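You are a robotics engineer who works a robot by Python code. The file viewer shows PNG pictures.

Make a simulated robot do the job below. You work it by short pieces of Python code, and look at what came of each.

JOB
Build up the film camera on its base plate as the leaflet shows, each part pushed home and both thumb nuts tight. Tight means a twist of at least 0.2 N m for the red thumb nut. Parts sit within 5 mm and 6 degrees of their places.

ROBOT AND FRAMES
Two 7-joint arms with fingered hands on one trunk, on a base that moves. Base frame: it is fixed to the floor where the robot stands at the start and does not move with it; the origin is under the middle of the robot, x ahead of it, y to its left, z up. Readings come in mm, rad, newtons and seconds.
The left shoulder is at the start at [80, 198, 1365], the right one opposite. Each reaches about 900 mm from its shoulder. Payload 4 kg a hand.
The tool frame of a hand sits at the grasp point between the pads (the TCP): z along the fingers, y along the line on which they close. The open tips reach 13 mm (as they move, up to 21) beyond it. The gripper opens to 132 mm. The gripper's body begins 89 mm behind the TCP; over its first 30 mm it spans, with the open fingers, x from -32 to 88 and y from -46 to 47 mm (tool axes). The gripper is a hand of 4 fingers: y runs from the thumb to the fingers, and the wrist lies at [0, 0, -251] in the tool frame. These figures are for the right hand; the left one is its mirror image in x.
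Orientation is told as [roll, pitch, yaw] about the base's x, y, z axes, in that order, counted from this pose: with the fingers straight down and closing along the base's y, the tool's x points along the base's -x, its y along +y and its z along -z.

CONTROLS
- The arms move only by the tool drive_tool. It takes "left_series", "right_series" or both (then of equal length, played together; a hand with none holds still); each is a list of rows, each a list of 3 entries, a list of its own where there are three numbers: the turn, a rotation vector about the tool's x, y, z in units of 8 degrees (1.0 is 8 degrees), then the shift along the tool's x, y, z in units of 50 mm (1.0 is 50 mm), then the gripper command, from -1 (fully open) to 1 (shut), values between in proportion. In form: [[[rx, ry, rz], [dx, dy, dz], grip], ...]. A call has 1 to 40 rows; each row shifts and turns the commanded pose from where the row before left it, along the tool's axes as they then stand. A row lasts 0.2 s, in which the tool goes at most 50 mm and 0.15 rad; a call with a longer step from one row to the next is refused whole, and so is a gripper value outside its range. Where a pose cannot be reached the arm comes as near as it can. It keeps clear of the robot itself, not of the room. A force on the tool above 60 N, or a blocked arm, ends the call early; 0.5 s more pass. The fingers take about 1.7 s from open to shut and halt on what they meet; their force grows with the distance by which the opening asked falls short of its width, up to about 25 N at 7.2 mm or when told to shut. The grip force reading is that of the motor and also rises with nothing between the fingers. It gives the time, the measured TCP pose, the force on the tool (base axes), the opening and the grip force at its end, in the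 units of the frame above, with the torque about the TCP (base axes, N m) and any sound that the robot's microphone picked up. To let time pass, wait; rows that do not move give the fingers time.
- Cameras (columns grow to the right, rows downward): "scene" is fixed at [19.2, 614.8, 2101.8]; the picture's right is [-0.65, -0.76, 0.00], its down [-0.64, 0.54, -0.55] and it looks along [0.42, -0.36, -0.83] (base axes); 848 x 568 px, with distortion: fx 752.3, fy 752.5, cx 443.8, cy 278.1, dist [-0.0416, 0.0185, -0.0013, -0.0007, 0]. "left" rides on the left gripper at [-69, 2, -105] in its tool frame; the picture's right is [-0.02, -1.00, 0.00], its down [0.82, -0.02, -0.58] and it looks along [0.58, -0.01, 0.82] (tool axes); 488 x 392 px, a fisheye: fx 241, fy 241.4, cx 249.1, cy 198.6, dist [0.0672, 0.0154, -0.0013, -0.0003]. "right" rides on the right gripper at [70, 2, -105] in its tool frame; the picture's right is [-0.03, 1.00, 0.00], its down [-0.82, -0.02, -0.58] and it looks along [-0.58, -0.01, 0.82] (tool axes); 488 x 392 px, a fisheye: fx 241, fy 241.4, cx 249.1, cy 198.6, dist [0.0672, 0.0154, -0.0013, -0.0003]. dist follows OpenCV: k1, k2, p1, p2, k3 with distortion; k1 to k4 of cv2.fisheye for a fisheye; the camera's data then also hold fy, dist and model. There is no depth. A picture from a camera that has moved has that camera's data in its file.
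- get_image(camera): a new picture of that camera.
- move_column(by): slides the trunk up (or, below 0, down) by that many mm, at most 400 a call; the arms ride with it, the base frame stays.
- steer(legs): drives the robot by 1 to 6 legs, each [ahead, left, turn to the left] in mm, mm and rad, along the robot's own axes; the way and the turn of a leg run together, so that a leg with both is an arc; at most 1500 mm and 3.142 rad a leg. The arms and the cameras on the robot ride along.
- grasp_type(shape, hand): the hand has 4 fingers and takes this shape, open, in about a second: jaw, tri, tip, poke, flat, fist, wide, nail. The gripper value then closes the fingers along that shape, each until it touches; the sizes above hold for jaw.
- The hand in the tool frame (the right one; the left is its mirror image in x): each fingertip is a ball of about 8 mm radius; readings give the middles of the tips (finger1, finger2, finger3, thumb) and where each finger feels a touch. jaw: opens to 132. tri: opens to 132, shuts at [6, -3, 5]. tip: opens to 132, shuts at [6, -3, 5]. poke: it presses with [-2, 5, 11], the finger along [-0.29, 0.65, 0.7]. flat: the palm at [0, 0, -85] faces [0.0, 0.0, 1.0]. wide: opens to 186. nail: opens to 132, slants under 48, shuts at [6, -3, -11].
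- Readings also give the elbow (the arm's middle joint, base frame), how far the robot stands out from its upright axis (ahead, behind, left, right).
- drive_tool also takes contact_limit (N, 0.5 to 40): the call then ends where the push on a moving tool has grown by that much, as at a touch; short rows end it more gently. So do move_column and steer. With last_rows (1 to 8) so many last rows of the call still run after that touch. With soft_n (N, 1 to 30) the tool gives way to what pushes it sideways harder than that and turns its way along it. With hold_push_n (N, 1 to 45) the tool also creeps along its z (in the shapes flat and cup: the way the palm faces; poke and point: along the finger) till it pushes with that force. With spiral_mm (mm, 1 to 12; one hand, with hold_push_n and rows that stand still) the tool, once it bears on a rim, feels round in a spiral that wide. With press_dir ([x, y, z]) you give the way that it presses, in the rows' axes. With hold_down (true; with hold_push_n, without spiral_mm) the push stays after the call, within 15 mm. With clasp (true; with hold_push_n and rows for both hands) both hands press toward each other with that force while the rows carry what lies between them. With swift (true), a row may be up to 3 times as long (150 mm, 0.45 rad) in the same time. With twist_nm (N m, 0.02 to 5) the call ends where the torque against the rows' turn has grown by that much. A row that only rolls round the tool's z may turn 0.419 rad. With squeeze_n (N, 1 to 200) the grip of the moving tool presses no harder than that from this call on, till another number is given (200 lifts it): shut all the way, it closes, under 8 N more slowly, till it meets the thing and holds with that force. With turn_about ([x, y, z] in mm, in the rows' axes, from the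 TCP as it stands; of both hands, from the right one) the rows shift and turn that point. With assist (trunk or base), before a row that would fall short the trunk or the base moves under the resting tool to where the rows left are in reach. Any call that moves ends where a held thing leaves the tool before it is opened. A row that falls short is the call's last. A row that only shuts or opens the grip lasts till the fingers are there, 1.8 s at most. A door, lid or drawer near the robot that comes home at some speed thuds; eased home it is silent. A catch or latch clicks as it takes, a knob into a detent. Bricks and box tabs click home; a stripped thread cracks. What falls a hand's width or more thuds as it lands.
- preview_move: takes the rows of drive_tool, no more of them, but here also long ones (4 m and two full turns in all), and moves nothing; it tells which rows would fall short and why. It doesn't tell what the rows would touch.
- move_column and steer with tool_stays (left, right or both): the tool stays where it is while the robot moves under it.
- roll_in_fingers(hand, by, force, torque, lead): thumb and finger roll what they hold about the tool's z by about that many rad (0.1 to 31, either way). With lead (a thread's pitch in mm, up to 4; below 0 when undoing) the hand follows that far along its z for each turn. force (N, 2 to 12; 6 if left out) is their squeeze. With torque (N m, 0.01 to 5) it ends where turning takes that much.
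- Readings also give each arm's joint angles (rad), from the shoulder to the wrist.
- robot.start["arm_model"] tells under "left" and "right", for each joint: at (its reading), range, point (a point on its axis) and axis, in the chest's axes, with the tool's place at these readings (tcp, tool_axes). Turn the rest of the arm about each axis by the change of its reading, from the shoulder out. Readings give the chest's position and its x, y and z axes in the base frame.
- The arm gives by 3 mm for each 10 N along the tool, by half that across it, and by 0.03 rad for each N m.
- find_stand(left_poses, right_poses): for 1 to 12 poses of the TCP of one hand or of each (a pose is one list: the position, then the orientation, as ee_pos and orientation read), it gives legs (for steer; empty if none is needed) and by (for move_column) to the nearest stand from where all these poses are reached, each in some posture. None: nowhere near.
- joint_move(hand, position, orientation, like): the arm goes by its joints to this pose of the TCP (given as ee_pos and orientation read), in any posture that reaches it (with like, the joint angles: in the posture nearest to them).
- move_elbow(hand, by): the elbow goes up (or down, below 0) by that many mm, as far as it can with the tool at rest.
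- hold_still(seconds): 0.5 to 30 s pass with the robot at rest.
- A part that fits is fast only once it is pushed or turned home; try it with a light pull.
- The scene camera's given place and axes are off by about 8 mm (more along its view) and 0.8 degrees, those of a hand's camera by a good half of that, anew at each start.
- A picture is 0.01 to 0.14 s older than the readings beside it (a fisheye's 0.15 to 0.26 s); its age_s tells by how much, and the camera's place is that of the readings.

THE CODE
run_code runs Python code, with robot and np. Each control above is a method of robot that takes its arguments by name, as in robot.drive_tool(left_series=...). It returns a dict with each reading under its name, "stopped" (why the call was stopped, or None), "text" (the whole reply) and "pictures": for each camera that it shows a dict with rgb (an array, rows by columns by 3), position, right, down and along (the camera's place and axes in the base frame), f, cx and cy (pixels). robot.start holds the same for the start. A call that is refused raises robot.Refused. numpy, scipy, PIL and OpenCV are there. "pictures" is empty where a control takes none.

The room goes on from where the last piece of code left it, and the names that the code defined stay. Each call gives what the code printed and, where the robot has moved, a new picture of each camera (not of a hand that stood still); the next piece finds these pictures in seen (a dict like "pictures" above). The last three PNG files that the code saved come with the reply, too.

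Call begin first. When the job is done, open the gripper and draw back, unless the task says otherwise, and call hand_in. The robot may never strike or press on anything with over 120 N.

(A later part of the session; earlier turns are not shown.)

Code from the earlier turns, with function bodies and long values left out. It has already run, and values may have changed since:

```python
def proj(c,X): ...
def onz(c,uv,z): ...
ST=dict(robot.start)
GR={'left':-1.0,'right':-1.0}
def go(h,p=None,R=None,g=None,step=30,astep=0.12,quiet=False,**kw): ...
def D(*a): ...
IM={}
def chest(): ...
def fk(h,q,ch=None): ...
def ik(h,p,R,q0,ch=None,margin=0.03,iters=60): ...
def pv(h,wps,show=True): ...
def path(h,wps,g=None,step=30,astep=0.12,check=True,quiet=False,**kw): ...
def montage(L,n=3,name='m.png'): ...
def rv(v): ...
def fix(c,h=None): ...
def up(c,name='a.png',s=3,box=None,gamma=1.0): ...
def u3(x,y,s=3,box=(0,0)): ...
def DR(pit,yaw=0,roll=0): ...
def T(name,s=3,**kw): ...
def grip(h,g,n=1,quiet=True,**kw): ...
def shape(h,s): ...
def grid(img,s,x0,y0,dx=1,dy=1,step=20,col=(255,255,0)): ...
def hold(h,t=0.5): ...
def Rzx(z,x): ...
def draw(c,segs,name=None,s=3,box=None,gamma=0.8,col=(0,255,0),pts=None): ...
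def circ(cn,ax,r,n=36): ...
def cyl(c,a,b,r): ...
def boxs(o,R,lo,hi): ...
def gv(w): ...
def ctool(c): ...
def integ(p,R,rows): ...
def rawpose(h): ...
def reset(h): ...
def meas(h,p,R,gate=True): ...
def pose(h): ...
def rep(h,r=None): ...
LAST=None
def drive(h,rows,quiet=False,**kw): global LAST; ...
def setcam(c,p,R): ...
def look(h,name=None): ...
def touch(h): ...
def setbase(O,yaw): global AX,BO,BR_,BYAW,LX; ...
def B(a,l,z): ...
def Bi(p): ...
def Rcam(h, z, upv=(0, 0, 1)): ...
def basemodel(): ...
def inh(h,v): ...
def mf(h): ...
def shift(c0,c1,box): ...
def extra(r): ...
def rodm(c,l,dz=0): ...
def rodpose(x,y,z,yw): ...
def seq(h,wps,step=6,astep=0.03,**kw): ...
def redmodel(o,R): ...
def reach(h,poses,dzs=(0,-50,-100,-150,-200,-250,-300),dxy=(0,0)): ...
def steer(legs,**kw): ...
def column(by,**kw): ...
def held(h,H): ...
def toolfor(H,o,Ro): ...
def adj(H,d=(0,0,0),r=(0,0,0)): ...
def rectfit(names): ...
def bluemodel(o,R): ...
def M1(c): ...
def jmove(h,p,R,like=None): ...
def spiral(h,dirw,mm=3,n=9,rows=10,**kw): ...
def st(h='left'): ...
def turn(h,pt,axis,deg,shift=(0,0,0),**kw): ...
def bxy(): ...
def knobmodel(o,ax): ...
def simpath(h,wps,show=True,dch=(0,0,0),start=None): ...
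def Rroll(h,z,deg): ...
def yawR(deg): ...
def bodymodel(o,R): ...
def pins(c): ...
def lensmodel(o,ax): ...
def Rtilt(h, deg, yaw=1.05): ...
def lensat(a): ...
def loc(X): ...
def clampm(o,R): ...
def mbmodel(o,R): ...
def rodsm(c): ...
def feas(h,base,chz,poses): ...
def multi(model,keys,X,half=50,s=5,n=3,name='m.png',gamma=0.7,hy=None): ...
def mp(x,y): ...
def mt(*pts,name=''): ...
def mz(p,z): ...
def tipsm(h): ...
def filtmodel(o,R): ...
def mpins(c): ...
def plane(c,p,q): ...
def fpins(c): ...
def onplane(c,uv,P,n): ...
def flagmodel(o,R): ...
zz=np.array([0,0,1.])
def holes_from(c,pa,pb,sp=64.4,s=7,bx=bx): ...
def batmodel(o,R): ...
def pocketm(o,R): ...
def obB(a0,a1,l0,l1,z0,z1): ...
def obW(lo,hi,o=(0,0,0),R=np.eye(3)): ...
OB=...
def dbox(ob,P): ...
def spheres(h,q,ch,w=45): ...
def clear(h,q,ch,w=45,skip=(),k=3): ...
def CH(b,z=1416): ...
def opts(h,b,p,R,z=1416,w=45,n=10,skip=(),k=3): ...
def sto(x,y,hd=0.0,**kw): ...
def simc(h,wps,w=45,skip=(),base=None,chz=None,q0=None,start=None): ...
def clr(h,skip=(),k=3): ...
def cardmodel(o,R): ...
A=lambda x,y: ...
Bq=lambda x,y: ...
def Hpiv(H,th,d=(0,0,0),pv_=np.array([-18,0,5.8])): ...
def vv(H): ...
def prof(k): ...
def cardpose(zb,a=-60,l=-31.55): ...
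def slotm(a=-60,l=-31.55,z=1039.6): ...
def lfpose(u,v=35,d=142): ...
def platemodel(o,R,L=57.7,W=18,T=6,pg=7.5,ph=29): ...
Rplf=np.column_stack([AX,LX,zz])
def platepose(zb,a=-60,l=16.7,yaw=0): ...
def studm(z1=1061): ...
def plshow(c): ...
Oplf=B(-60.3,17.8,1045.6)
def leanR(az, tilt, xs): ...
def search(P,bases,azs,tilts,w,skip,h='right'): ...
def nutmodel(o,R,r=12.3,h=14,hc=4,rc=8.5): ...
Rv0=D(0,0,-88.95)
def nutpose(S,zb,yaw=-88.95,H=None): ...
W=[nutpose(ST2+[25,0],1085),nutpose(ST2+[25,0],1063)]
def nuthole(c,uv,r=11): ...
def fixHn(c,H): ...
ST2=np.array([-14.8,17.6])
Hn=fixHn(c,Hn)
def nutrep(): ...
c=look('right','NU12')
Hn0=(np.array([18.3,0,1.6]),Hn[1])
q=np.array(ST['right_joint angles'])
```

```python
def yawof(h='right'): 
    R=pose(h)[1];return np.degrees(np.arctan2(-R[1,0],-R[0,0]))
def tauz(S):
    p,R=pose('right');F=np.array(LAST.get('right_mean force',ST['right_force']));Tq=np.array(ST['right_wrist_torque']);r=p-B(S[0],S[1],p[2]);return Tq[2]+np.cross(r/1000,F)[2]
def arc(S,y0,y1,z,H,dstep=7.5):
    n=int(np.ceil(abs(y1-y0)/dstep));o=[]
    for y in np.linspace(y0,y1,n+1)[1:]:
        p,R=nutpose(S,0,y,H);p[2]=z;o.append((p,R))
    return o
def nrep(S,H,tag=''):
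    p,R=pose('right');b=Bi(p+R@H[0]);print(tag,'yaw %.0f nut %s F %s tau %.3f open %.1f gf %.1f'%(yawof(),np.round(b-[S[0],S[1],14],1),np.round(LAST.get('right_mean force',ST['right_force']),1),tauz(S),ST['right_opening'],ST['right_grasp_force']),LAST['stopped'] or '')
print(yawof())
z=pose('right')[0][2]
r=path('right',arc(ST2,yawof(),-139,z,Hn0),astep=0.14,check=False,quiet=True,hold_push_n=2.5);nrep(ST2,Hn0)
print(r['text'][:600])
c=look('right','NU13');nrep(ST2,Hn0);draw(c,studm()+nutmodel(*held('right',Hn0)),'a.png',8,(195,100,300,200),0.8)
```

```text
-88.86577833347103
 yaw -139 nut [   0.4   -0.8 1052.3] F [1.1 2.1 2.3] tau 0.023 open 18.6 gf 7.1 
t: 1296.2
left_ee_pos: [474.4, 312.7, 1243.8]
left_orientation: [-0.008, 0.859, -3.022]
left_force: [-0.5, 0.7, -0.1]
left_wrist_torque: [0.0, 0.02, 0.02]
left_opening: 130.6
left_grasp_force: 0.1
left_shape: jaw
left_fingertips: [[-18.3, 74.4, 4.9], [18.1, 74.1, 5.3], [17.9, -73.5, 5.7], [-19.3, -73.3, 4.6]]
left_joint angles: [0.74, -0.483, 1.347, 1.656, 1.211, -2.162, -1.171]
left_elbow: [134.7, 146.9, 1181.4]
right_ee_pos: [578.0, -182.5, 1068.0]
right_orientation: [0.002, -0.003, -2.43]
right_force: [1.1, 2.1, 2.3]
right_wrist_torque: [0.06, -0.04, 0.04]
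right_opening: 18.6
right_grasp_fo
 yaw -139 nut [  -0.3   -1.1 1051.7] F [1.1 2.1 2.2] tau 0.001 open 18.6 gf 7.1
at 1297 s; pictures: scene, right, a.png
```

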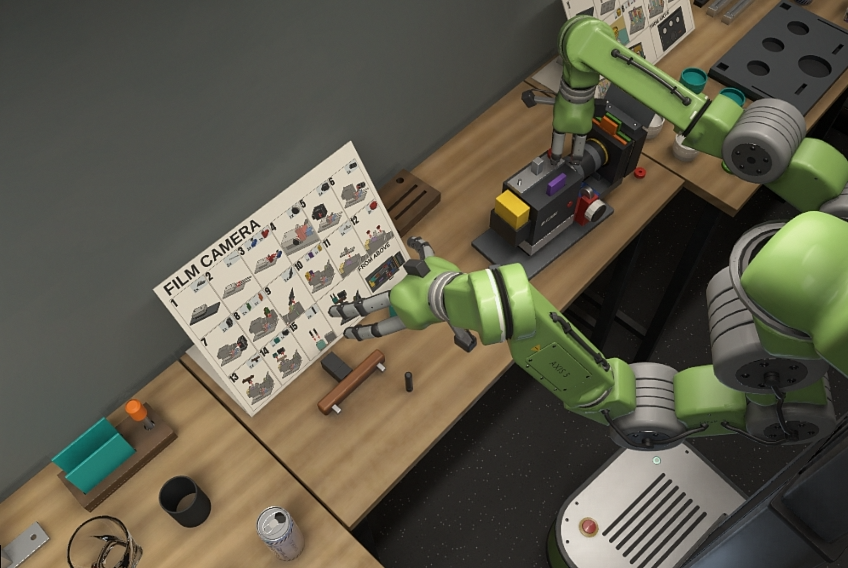

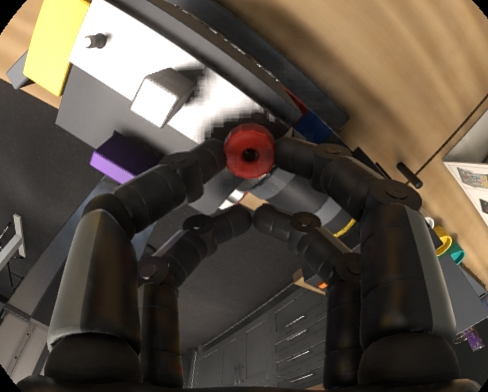

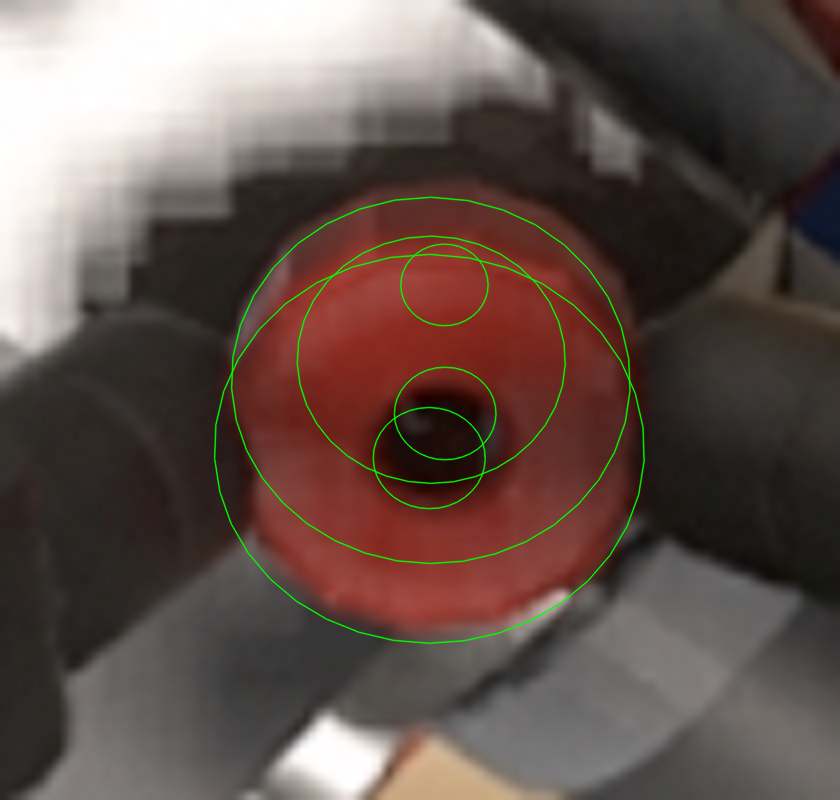

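```python
def stroke(S,H,zb,y0=-39,y1=-139,push=2.0,sq=7,tw=0.12,wopen=33,gcl=12,dstep=7.5):
    z=zb+14+H[0][2]
    grip('right',gv(wopen),1)
    p,R=pose('right');path('right',arc(S,yawof(),y0,z,H,8),astep=0.145,check=False,quiet=True)
    go('right',*nutpose(S,zb,y0,H),quiet=True)
    grip('right',gv(gcl) if gcl is not None else 1,2,squeeze_n=sq);nrep(S,H,'grip')
    kw=dict(twist_nm=tw) if tw else {}
    if push: kw['hold_push_n']=push
    r=path('right',arc(S,y0,y1,pose('right')[0][2],H,dstep),astep=0.14,check=False,quiet=True,**kw);nrep(S,H,' end')
    return r
for i in range(4):
    r=stroke(ST2,Hn0,1052.5-0.3*i)
    if r['stopped']: break
c=look('right','NU14');draw(c,studm()+nutmodel(*held('right',Hn0)),'a.png',8,(195,100,300,200),0.6)
```

```text
grip yaw -39 nut [   0.4    0.1 1051.9] F [ 0.4  0.4 -0. ] tau -0.049 open 17.6 gf 7.1 
 end yaw -139 nut [  -0.3   -0.6 1051.1] F [-1.   0.7  1.7] tau 0.028 open 17.0 gf 7.3 
grip yaw -39 nut [   0.2    0.  1052.5] F [-0.  -0.3  0. ] tau -0.015 open 18.1 gf 6.9 
 end yaw -139 nut [  -0.6   -0.5 1050.9] F [1.4 1.  2.3] tau 0.032 open 18.0 gf 7.2 
grip yaw -39 nut [   0.1    0.1 1051.2] F [0.4 0.1 0.2] tau -0.015 open 18.4 gf 7.0 
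 end yaw -139 nut [   0.2   -0.3 1049. ] F [-1.   1.6  0.9] tau 0.035 open 18.4 gf 7.3 
grip yaw -39 nut [  -0.3    0.1 1051.4] F [ 0.1 -0.3 -0. ] tau -0.033 open 19.4 gf 7.0 
 end yaw -139 nut [  -0.4    0.2 1049.8] F [-0.4  1.1  1.7] tau 0.050 open 20.0 gf 6.9
at 1335 s; pictures: scene, a.png
```

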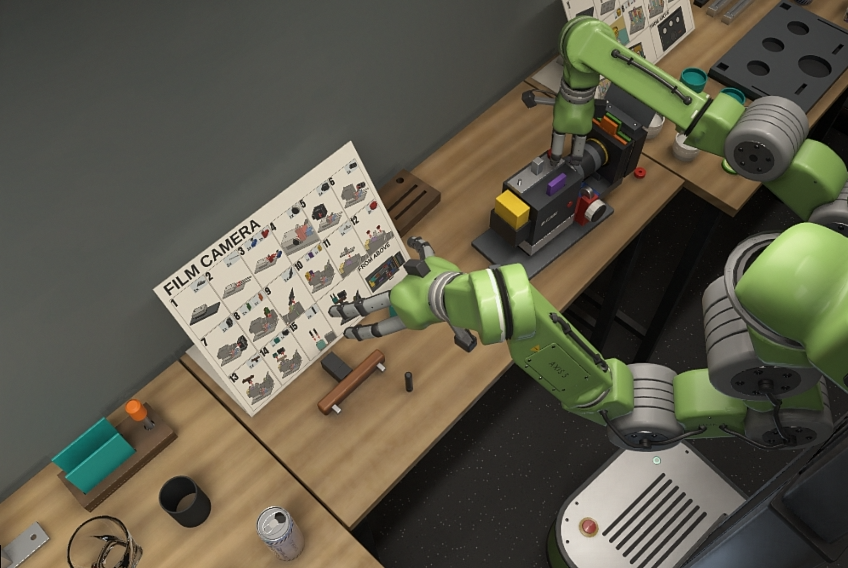

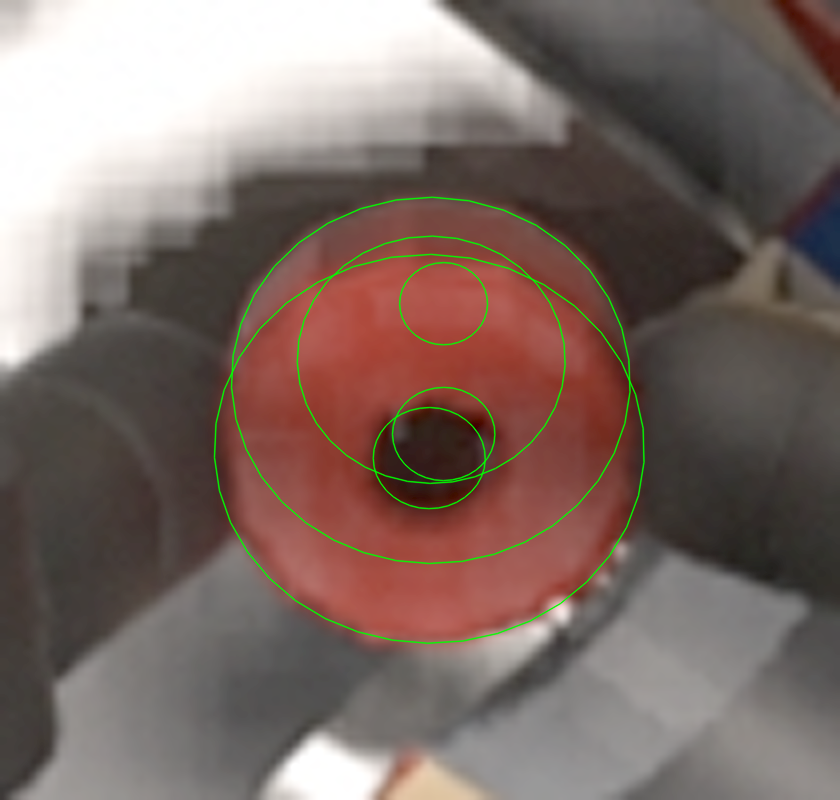

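```python
def nutlook(S,H,zb,name):
    grip('right',gv(33),1);path('right',arc(S,yawof(),-89,zb+14+H[0][2],H,8),astep=0.145,check=False,quiet=True);return look('right',name)
def nuttiles(keys,S): multi([],keys,B(S[0],S[1],1064),half=16,s=16,n=3,gamma=0.8)
nutlook(ST2,Hn0,1051,'NU15');nuttiles(['NU11','NU12','NU15'],ST2)
```

```text
at 1339 s; pictures: scene, right, m.png
```

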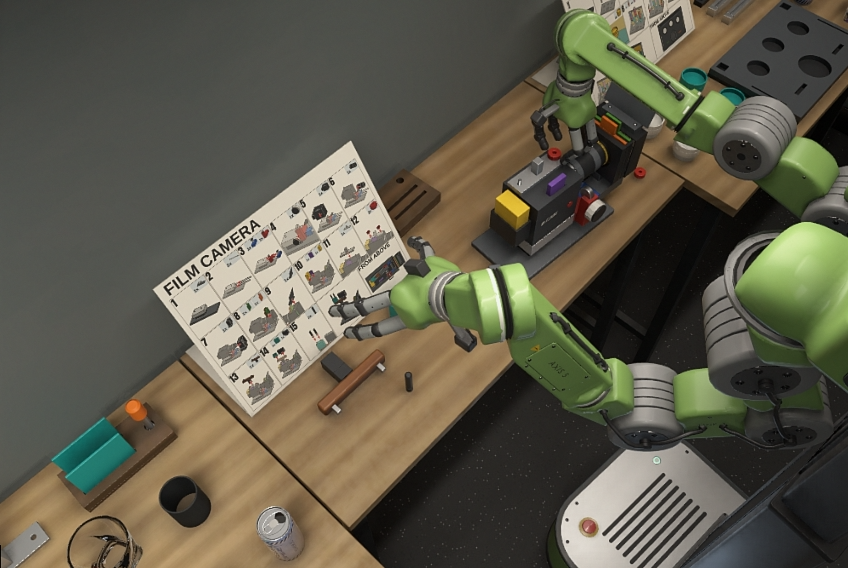

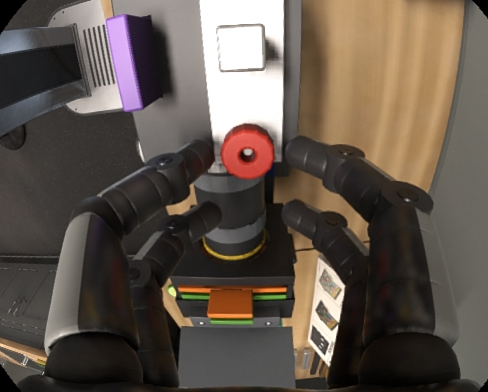

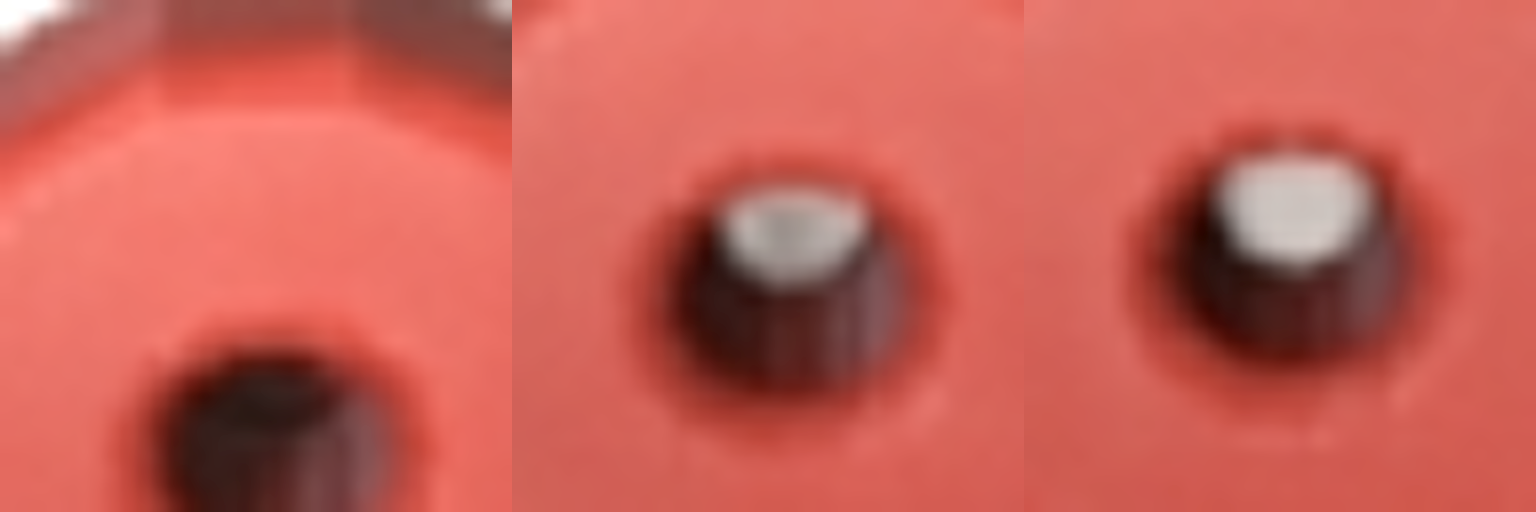

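```python
zb=1051.3
for i in range(8):
    r=stroke(ST2,Hn0,zb);zb-=0.28
    if r['stopped']: break
nutlook(ST2,Hn0,zb,'NU16');nuttiles(['NU12','NU15','NU16'],ST2)
```

```text
grip yaw -39 nut [   0.1    0.2 1051.3] F [ 0.  -0.1 -0.1] tau -0.051 open 17.6 gf 6.9 
 end yaw -139 nut [  -0.3   -1.7 1050.4] F [0.1 0.8 1.6] tau 0.009 open 18.1 gf 3.5 
grip yaw -39 nut [   0.3    0.4 1050.8] F [ 0.4 -0.   0.1] tau 0.004 open 16.8 gf 7.1 
 end yaw -139 nut [  -0.2   -0.1 1049.6] F [-1.3 -1.3  2.2] tau 0.043 open 16.8 gf 4.9 
grip yaw -39 nut [   0.1   -0.3 1050.4] F [-0.  -0.1 -0.1] tau -0.012 open 17.0 gf 7.5 
 end yaw -139 nut [   0.5   -1.  1048.4] F [0.2 0.8 1.9] tau 0.051 open 16.3 gf 6.5 
grip yaw -39 nut [   0.1   -0.  1049.8] F [ 0.1 -0.4  0.2] tau 0.026 open 17.6 gf 7.2 
 end yaw -139 nut [   0.8   -0.8 1048.1] F [-0.9  0.7  1.6] tau 0.068 open 16.5 gf 7.0 
grip yaw -39 nut [   0.2    0.5 1050.5] F [ 0.2 -0.2  0.3] tau -0.011 open 17.8 gf 6.8 
 end yaw -139 nut [   0.2   -0.7 1049.3] F [-2.9  2.6  2.3] tau 0.027 open 17.5 gf 7.7 
grip yaw -39 nut [  -0.    -0.1 1049.5] F [-0.1 -0.3 -0.1] tau 0.024 open 17.4 gf 7.3 
 end yaw -139 nut [  -0.4   -1.4 1047.9] F [1.2 0.7 2.1] tau 0.003 open 16.6 gf 6.5 
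grip yaw -39 nut [  -0.3   -0.4 1048.9] F [-0.1 -0.   0.2] tau 0.079 open 15.9 gf 7.1 
 end yaw -139 nut [  -1.4   -0.5 1047.2] F [-0.3  2.   2.2] tau 0.028 open 15.3 gf 7.1 
grip yaw -39 nut [  -0.3   -0.8 1049. ] F [0.5 0.9 0.1] tau -0.052 open 19.2 gf 7.1 
 end yaw -139 nut [   0.3    0.3 1048.8] F [1.2 3.7 0.4] tau 0.005 open 17.5 gf 6.7
at 1417 s; pictures: scene, right, m.png
```

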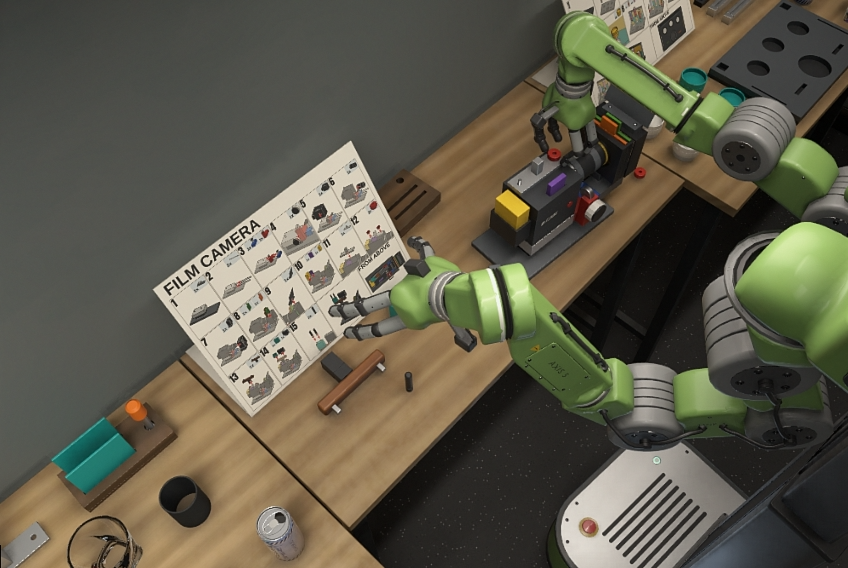

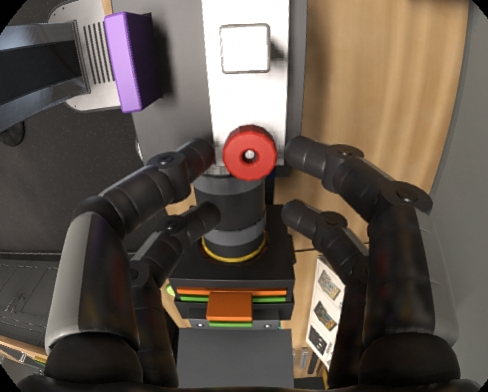

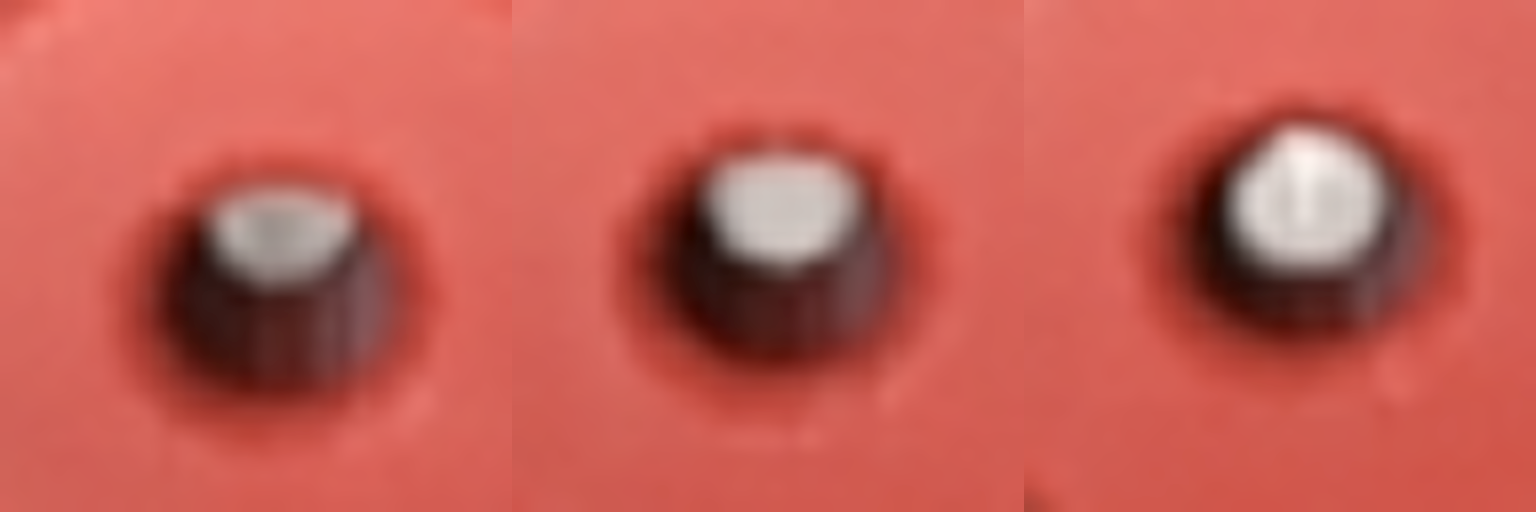

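```python
for i in range(16):
    r=stroke(ST2,Hn0,max(zb,1046)-0.2,push=None);zb-=0.28
    if r['stopped'] or tauz(ST2)>0.11: break
print(i,r['text'][-400:] if r['stopped'] else '')
c=look('right','NU17');nrep(ST2,Hn0)
```

```text
grip yaw -39 nut [   0.1   -0.2 1048.4] F [-0.1 -0.   0.1] tau -0.011 open 16.1 gf 6.7 
 end yaw -139 nut [  -0.2   -0.3 1048.2] F [0.9 0.  0.3] tau 0.031 open 15.1 gf 7.1 
grip yaw -39 nut [   0.9    0.2 1048.6] F [-0.5 -0.2  0. ] tau -0.059 open 18.0 gf 6.6 
 end yaw -139 nut [  -0.2   -0.2 1048.6] F [-0.8  0.5 -0.3] tau 0.014 open 17.8 gf 7.0 
grip yaw -39 nut [  -0.6    0.2 1048.3] F [ 0.  -0.1  0.4] tau -0.012 open 17.0 gf 6.8 
 end yaw -139 nut [   0.6   -0.7 1048.6] F [-3.1 -0.5  0.7] tau 0.078 open 16.2 gf 6.8 
grip yaw -39 nut [   0.5    0.5 1048.2] F [-0.1 -0.1  0.2] tau -0.032 open 17.4 gf 6.8 
 end yaw -92 nut [  -0.8   -0.4 1048.5] F [0.3 0.2 1.2] tau 0.085 open 17.0 gf 6.9 stopped in row 8 (right hand): the torque grew by the amount asked; the commanded pose is now the measured one
3 's z of: [1.92, -4.538]
trunk travel left (down, up): [-804.0, 36.0]
robot x, y, heading: [-1.6, -100.3, 0.003]
stands out: [655.0, 275.0, 497.0, 277.0]
chest position: [0.3, -100.5, 1393.3]
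chest axes: [[1.0, 0.0026, -0.002], [-0.0026, 1.0, -0.0008], [0.002, 0.0008, 1.0]]
stops so far: 1
stopped in row 8 (right hand): the torque grew by the amount asked; the commanded pose is now the measured one
 yaw -92 nut [  -0.8   -1.1 1048.7] F [0.5 1.6 1.2] tau 0.076 open 17.0 gf 7.1 stopped in row 8 (right hand): the torque grew by the amount asked; the commanded pose is now the measured one
at 1452 s; pictures: scene, right
```

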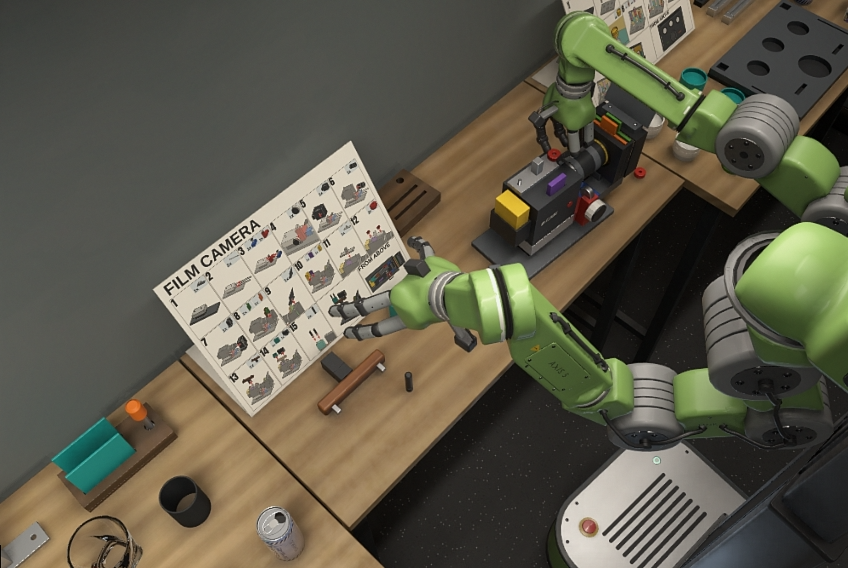

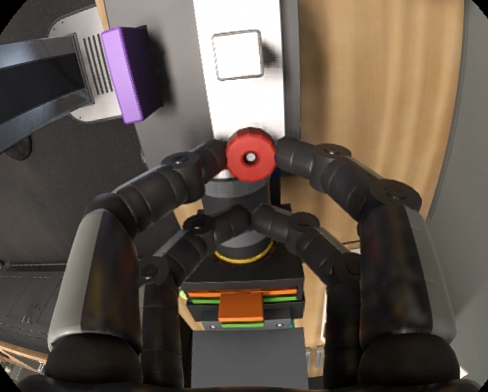

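```python
def tauavg(S,n=4):
    o=[]
    for i in range(n): hold('right');o.append(tauz(S))
    return np.mean(o)
def nudge(S,deg,**kw):
    p,R=pose('right');return turn('right',B(S[0],S[1],p[2]),zz,-deg,astep=0.035,quiet=True,**kw)
print('tau',tauavg(ST2))
for i in range(5):
    nudge(ST2,4);t=tauavg(ST2);nrep(ST2,Hn0,'avg %.3f'%t)
    if t>0.13: break
c=look('right','NU18');nuttiles(['NU16','NU17','NU18'],ST2);print(touch('right'))
```

```text
tau 0.04758469023817294
avg 0.162 yaw -96 nut [  -0.9   -0.7 1048.4] F [-0.9 -0.5 -0.3] tau 0.136 open 17.0 gf 6.8 
{'right_touch': [[17.4, 11.9, 4.3], None, None, [18.7, -10.9, 5.6]]}
at 1458 s; pictures: scene, right, m.png
```

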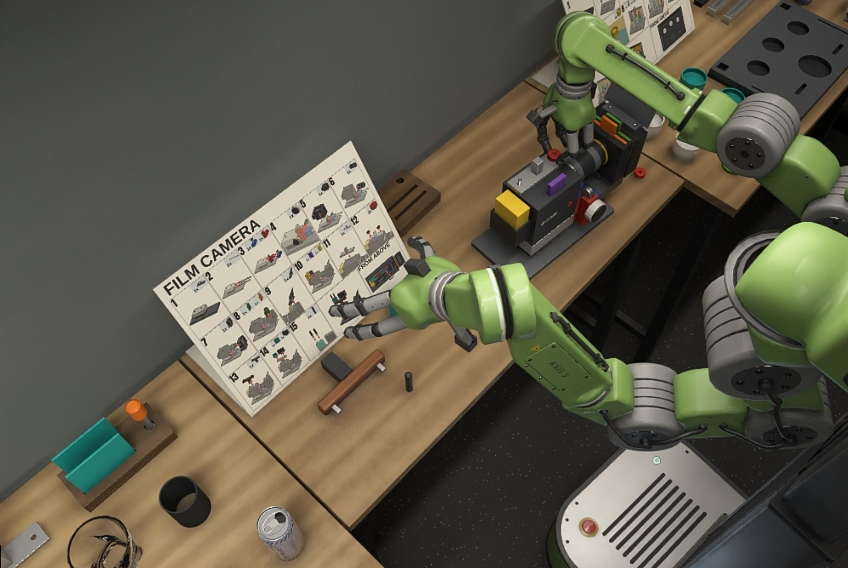

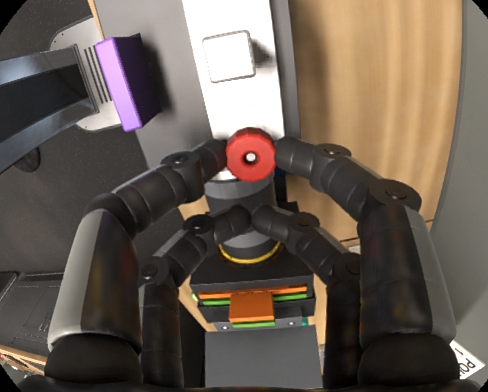

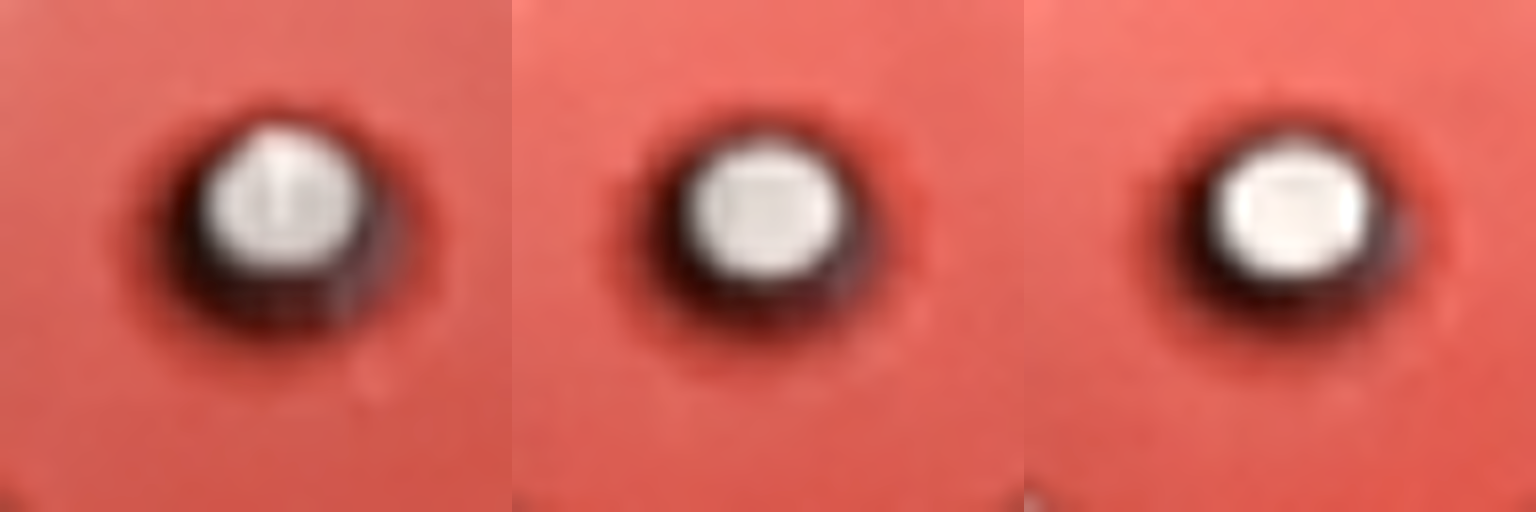

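```python
nudge(ST2,-3);grip('right',gv(34),1);go('right',*nutpose(ST2,1100,-89,Hn0),step=12);OB['nutF']=obB(-27,-2,5,30,1046,1064)
def viewR(h,az,pitch):  # camera below the hand; z_t pitched down by `pitch`, heading az
    d=np.array([np.cos(np.radians(az)),np.sin(np.radians(az)),0]);t=np.radians(pitch);z=d*np.cos(t)-zz*np.sin(t);x=d*np.sin(t)+zz*np.cos(t)
    return Rzx(z,x if h=='left' else -x)
def campose(h,C,R): return (np.array(C,float)-R@([-69,2,-105] if h=='left' else [70,2,-105]),R)
for az,pit,C in[(-15,35,(385,-135,1075)),(-25,30,(390,-130,1075)),(-15,20,(390,-140,1065)),(-25,15,(400,-135,1060))]:
    P=campose('left',C,viewR('left',az,pit));print(az,pit,np.round(P[0]))
    q=simc('left',[((450,150,1180),viewR('left',-10,40)),((470,-50,1130),P[1]),P],40);print(np.round(fk('left',q)[2][2:6]))
print(np.round(fk('right',np.array(ST['right_joint angles']))[2]))
```

```text
right t 1462.4 p [ 592.9 -188.2 1115.8] z [0.0, -0.001, -1.0] x [-0.016, 1.0, -0.001] F [-0.1  0.1 -0.9] T [ 0.02 -0.03  0.  ] open 33.2 gf 0.1 stop None
-15 35 [ 507. -166. 1071.]
[ 0.44 -0.83  1.21  2.03  1.12 -2.   -1.31] err 0.0 m6 2.00 [(209, 'bat', 'f-18tip'), (215, 'bat', 'f+18tip'), (217, 'bat', 'f-18')]
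[-0.45 -0.72  0.91  2.07  0.3  -1.55 -0.96] err 0.0 m6 1.55 [(89, 'bat', 'f-18tip'), (89, 'card', 'f-18tip'), (92, 'card', 'f+18tip')]
[-0.74 -0.42  0.8   1.7  -0.   -1.43 -0.72] err 0.0 m6 1.43 [(12, 'card', 'f+18tip'), (17, 'body', 'f-18tip'), (21, 'card', 'f-18tip')]
[[  27.  143. 1241.]
 [  98.   79. 1098.]
 [ 174.    9. 1114.]
 [ 308. -112. 1215.]]
-25 30 [ 505. -181. 1082.]
[ 0.44 -0.83  1.21  2.03  1.12 -2.   -1.31] err 0.0 m6 2.00 [(209, 'bat', 'f-18tip'), (215, 'bat', 'f+18tip'), (217, 'bat', 'f-18')]
[-0.28 -0.74  0.81  2.13  0.54 -1.38 -1.32] err 0.0 m6 1.38 [(84, 'bat', 'f-18tip'), (91, 'body', 'f-18tip'), (92, 'card', 'f-18tip')]
[-0.68 -0.44  0.73  1.79  0.1  -1.24 -0.98] err 0.0 m6 1.24 [(18, 'card', 'f-18tip'), (22, 'body', 'f-18tip'), (26, 'card', 'f+18tip')]
[[  22.  142. 1242.]
 [  86.   90. 1091.]
 [ 166.   25. 1107.]
 [ 307.  -89. 1208.]]
-15 20 [ 509. -170. 1094.]
[ 0.44 -0.83  1.21  2.03  1.12 -2.   -1.31] err 0.0 m6 2.00 [(209, 'bat', 'f-18tip'), (215, 'bat', 'f+18tip'), (217, 'bat', 'f-18')]
[-0.48 -0.74  0.61  2.21  0.01 -1.03 -1.05] err 0.0 m6 1.03 [(85, 'bat', 'f-18tip'), (85, 'card', 'f-18tip'), (90, 'body', 'f-18tip')]
[-0.79 -0.4   0.57  1.85 -0.32 -1.11 -0.68] err 0.0 m6 1.06 [(17, 'card', 'f-18tip'), (30, 'body', 'f-18tip'), (31, 'card', 'f-18')]
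[[  32.  143. 1239.]
 [  76.   98. 1080.]
 [ 149.   24. 1090.]
 [ 280. -109. 1180.]]
-25 15 [ 509. -184. 1099.]
[ 0.44 -0.83  1.21  2.03  1.12 -2.   -1.31] err 0.0 m6 2.00 [(209, 'bat', 'f-18tip'), (215, 'bat', 'f+18tip'), (217, 'bat', 'f-18')]
[-0.25 -0.75  0.54  2.22  0.49 -0.84 -1.61] err 0.0 m6 0.84 [(81, 'bat', 'f-18tip'), (87, 'body', 'f-18tip'), (88, 'card', 'f-18tip')]
[-0.7  -0.44  0.54  1.87 -0.18 -0.83 -0.98] err 0.0 m6 0.80 [(17, 'card', 'f-18tip'), (25, 'card', 'f-18'), (34, 'body', 'f-18tip')]
[[  23.  143. 1242.]
 [  63.  109. 1078.]
 [ 143.   42. 1083.]
 [ 289.  -81. 1164.]]
[[  79. -298. 1494.]
 [  79. -298. 1394.]
 [ 145. -284. 1240.]
 [ 295. -252. 1317.]
 [ 396. -230. 1310.]
 [ 592. -188. 1367.]
 [ 592. -188. 1297.]]
at 1462 s; pictures: scene, right
```

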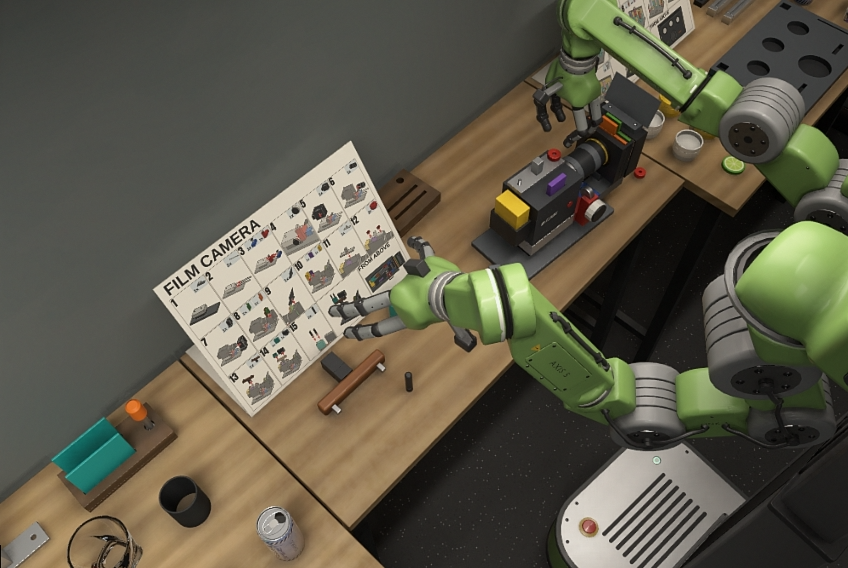

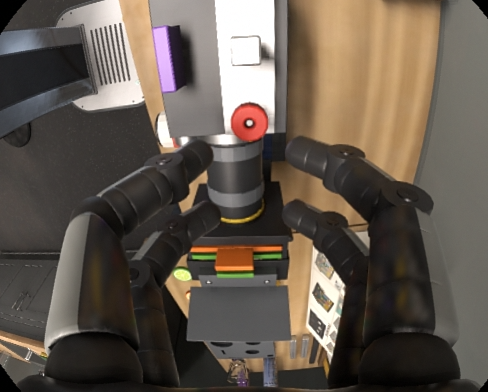

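```python
PV=campose('right',(470,-215,1060),viewR('right',15,15));print(np.round(PV[0]))
W=[((585,-190,1150),D(0,0,-40)),((580,-190,1150),viewR('right',15,60)),(PV[0]+[0,0,35],viewR('right',15,30)),PV]
q=simc('right',W,20);print(np.round(fk('right',q)[2][2:6]));pv('right',W)
```

```text
[ 586. -186. 1100.]
[-0.21  0.42  1.4   0.16  1.06 -2.59  0.39] err 0.0 m6 2.39 [(44, 'nutF', 'f+18tip'), (46, 'peg', 'f+18tip'), (48, 'nutF', 'f-18tip')]
[-0.19 -0.17  1.28  1.2   0.84 -2.25 -0.81] err 0.0 m6 2.25 [(67, 'nutF', 'f+18tip'), (68, 'peg', 'f+18tip'), (69, 'card', 'f+18tip')]
[-0.18 -0.42  0.88  1.76  0.47 -1.39 -1.24] err 0.0 m6 1.39 [(45, 'nutF', 'f+18tip'), (49, 'peg', 'f+18tip'), (49, 'stud2', 'f+18tip')]
[-0.18 -0.48  0.61  1.82  0.33 -0.76 -1.5 ] err 0.0 m6 0.76 [(10, 'nutF', 'f+18tip'), (14, 'stud2', 'f+18tip'), (16, 'card', 'f+18')]
[[   3. -312. 1245.]
 [  60. -301. 1083.]
 [ 163. -283. 1087.]
 [ 352. -249. 1165.]]
preview 20 ['every row is in reach']
at 1462 s; pictures: scene
```

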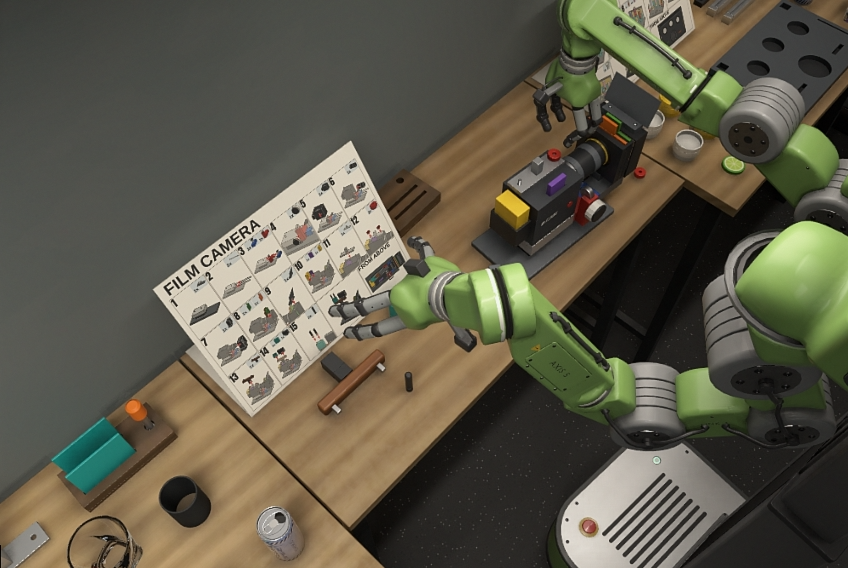

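```python
path('right',W[:3],g=gv(20),quiet=True);go('right',*PV,step=12,contact_limit=3);c=look('right','SV1');clr('right')
M=studm()+platemodel(Oplf,Rplf)+nutmodel(B(ST2[0],ST2[1],1059.6),np.eye(3))
u,v=proj(c,B(ST2[0]-20,ST2[1],1052)).astype(int);bx=(u-90,v-45,u+70,v+45)
montage([draw(c,[],None,9,bx,0.6),draw(c,M,None,9,bx,0.6)],1)
```

```text
right t 1469.4 p [ 586.1 -185.4 1100.7] z [0.933, 0.248, -0.26] x [-0.252, -0.065, -0.966] F [-0.3  0.4 -0.1] T [ 0.01 -0.01 -0.02] open 20.5 gf 0.0 stop None
right [-0.18 -0.57  0.77  1.72  0.3  -0.71 -1.5 ] [(11, 'nutF', 'f+18tip'), (15, 'stud2', 'f+18tip'), (17, 'card', 'f+18')]
at 1470 s; pictures: scene, right, m.png
```

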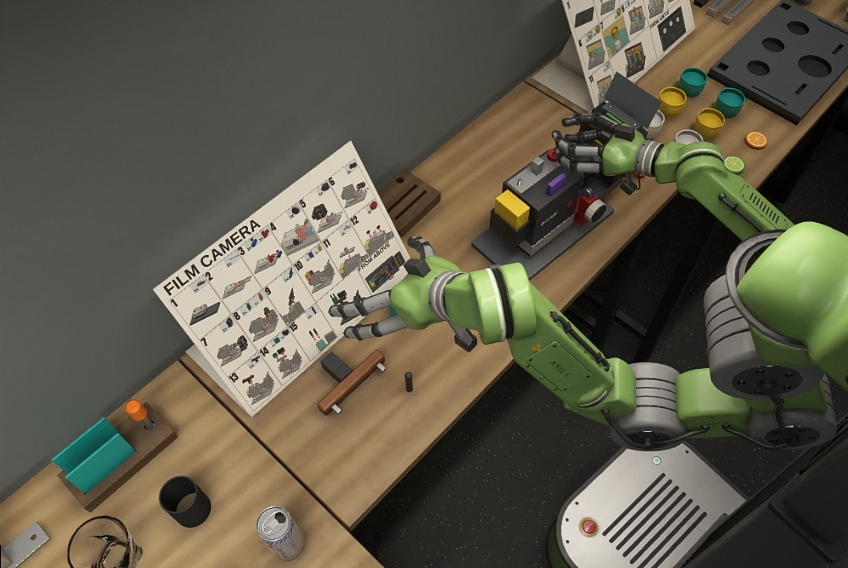

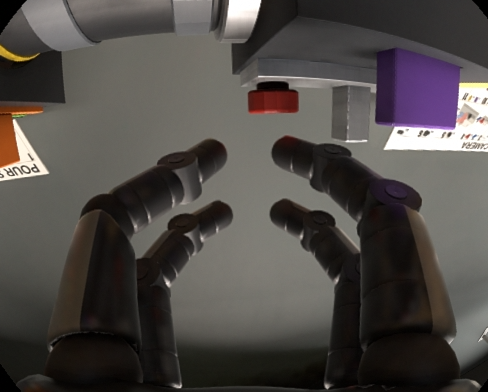

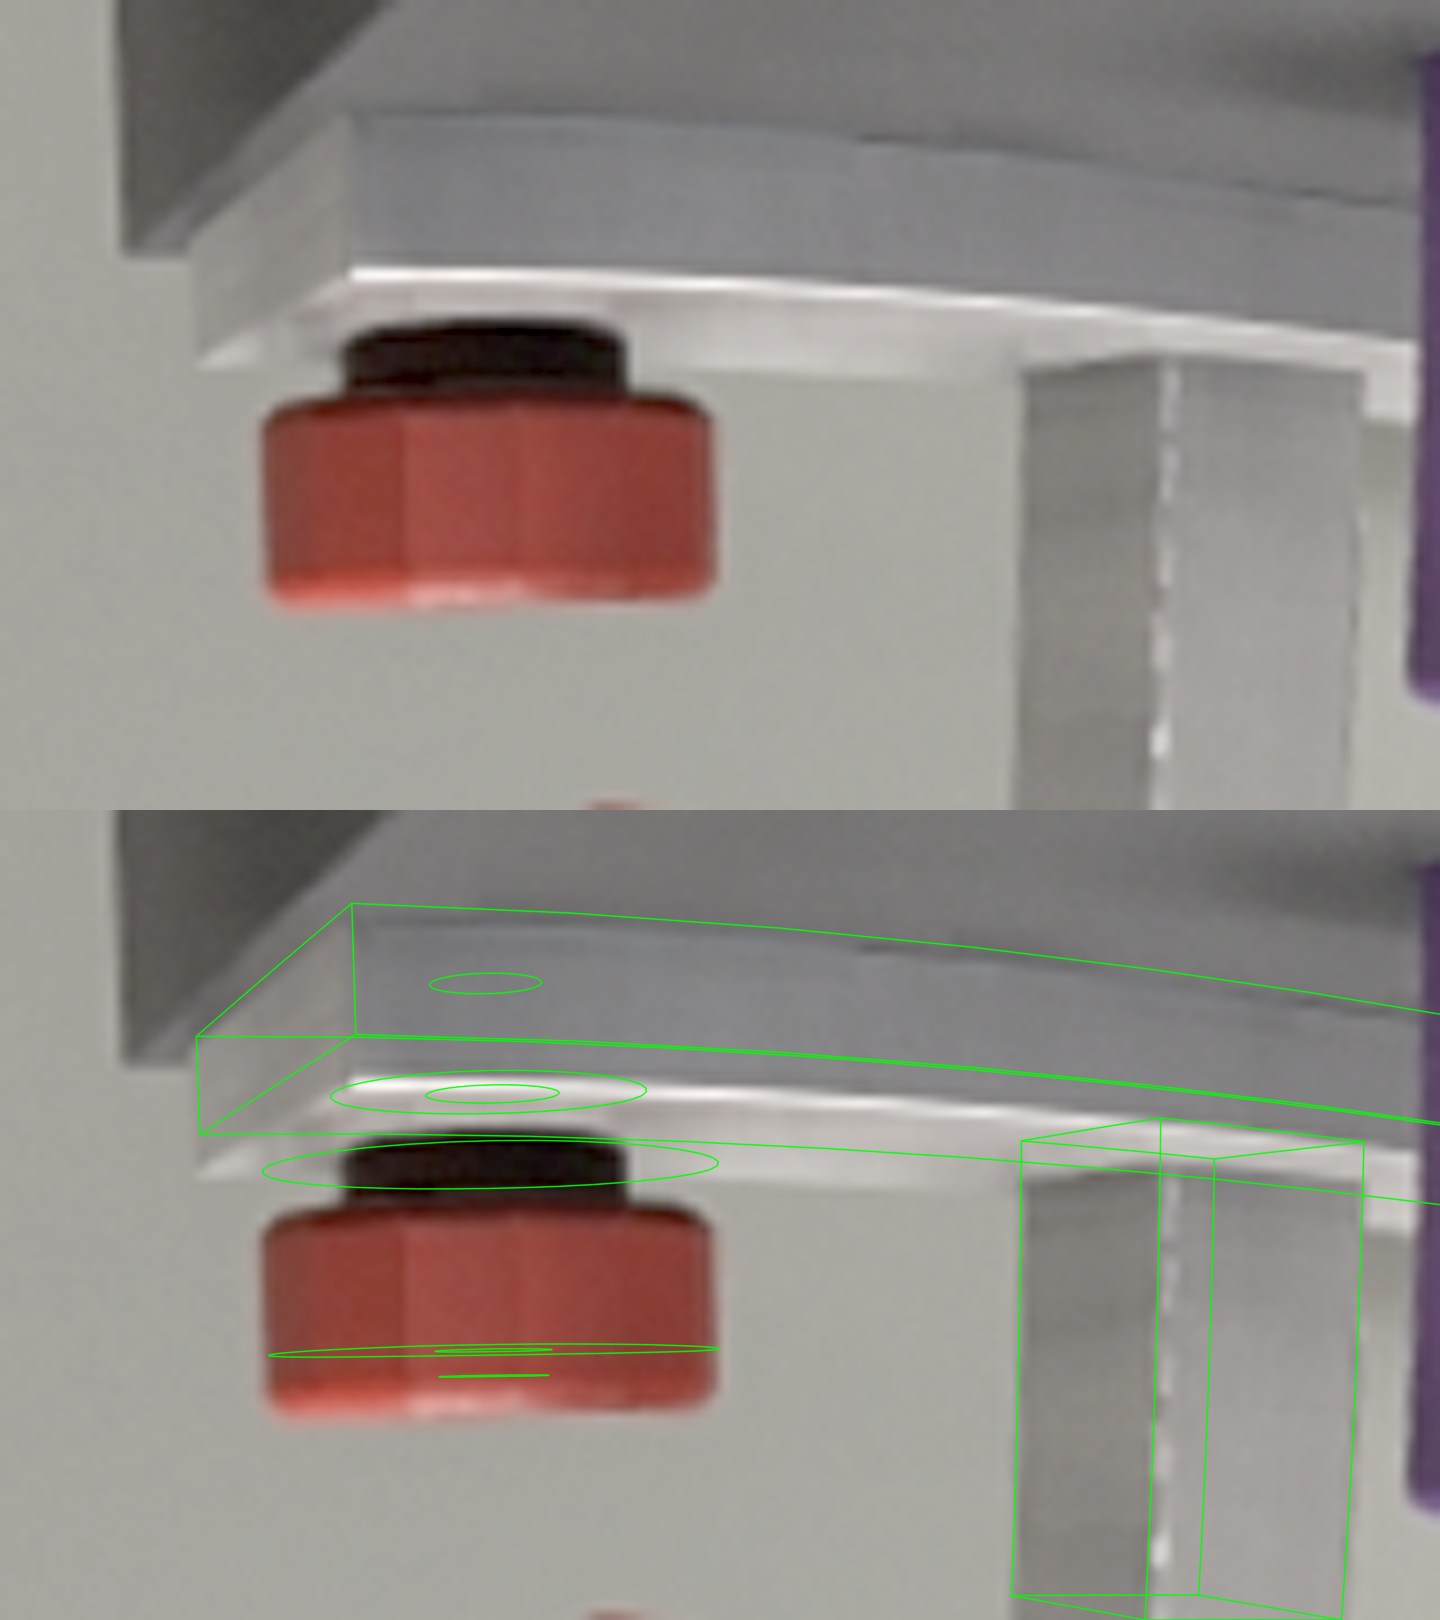

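```python
path('right',[W[2],W[1],W[0],nutpose(ST2,1085,-65,Hn0)],g=gv(34),quiet=True)
go('right',*nutpose(ST2,1047.6,-65,Hn0),step=8,quiet=True);go('right',*nutpose(ST2,1047.6,-65,Hn0),quiet=True)
t0=tauavg(ST2,6);print('zero',t0)
grip('right',1,3,squeeze_n=18);print(touch('right'));t=tauavg(ST2);nrep(ST2,Hn0,'avg %.3f'%t);look('right','NU19')
for i in range(8):
    nudge(ST2,3 if t<0.2 else 2);t=tauavg(ST2)-t0;nrep(ST2,Hn0,'avg %.3f'%t)
    if t>0.27: break
look('right','NU20');print(touch('right'));multi([],['NU19','NU20'],B(ST2[0],ST2[1],1062),half=45,s=8,n=2,gamma=0.6)
```

```text
zero 0.012387831667252455
{'right_touch': [[20.3, 13.2, 4.5], None, None, [18.7, -12.3, 3.7]]}
avg -0.075 yaw -65 nut [   0.3   -0.  1047.5] F [ 0.3 -0.   0.2] tau -0.095 open 13.6 gf 18.0 
avg -0.024 yaw -68 nut [   0.4   -0.3 1047.2] F [-0.2  0.4 -0.6] tau -0.031 open 13.0 gf 18.3 
avg -0.020 yaw -71 nut [   0.5   -0.4 1046.9] F [ 1.2  1.3 -0.9] tau -0.011 open 13.1 gf 17.7 
avg 0.031 yaw -74 nut [   0.4   -0.6 1046.9] F [-0.8  0.3 -1.7] tau 0.047 open 13.0 gf 17.8 
avg 0.079 yaw -77 nut [   0.5   -0.6 1047. ] F [ 2.4  0.6 -1.7] tau 0.096 open 12.6 gf 18.1 
avg 0.093 yaw -80 nut [   0.5   -0.3 1047. ] F [ 1.   0.1 -0.8] tau 0.119 open 12.9 gf 18.0 
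avg 0.120 yaw -83 nut [   0.6   -0.6 1046.9] F [ 0.4 -0.1 -1.2] tau 0.147 open 12.9 gf 17.9 
avg 0.138 yaw -86 nut [   0.3   -0.9 1047.1] F [ 1.  -0.2 -0.6] tau 0.128 open 12.8 gf 18.0 
avg 0.143 yaw -89 nut [   0.3   -0.9 1047.1] F [ 0.   0.2 -1.4] tau 0.160 open 12.8 gf 18.1 
{'right_touch': [[17.1, 12.2, 5.1], None, None, [18.2, -11.2, 4.3]]}
at 1508 s; pictures: scene, right, m.png
```

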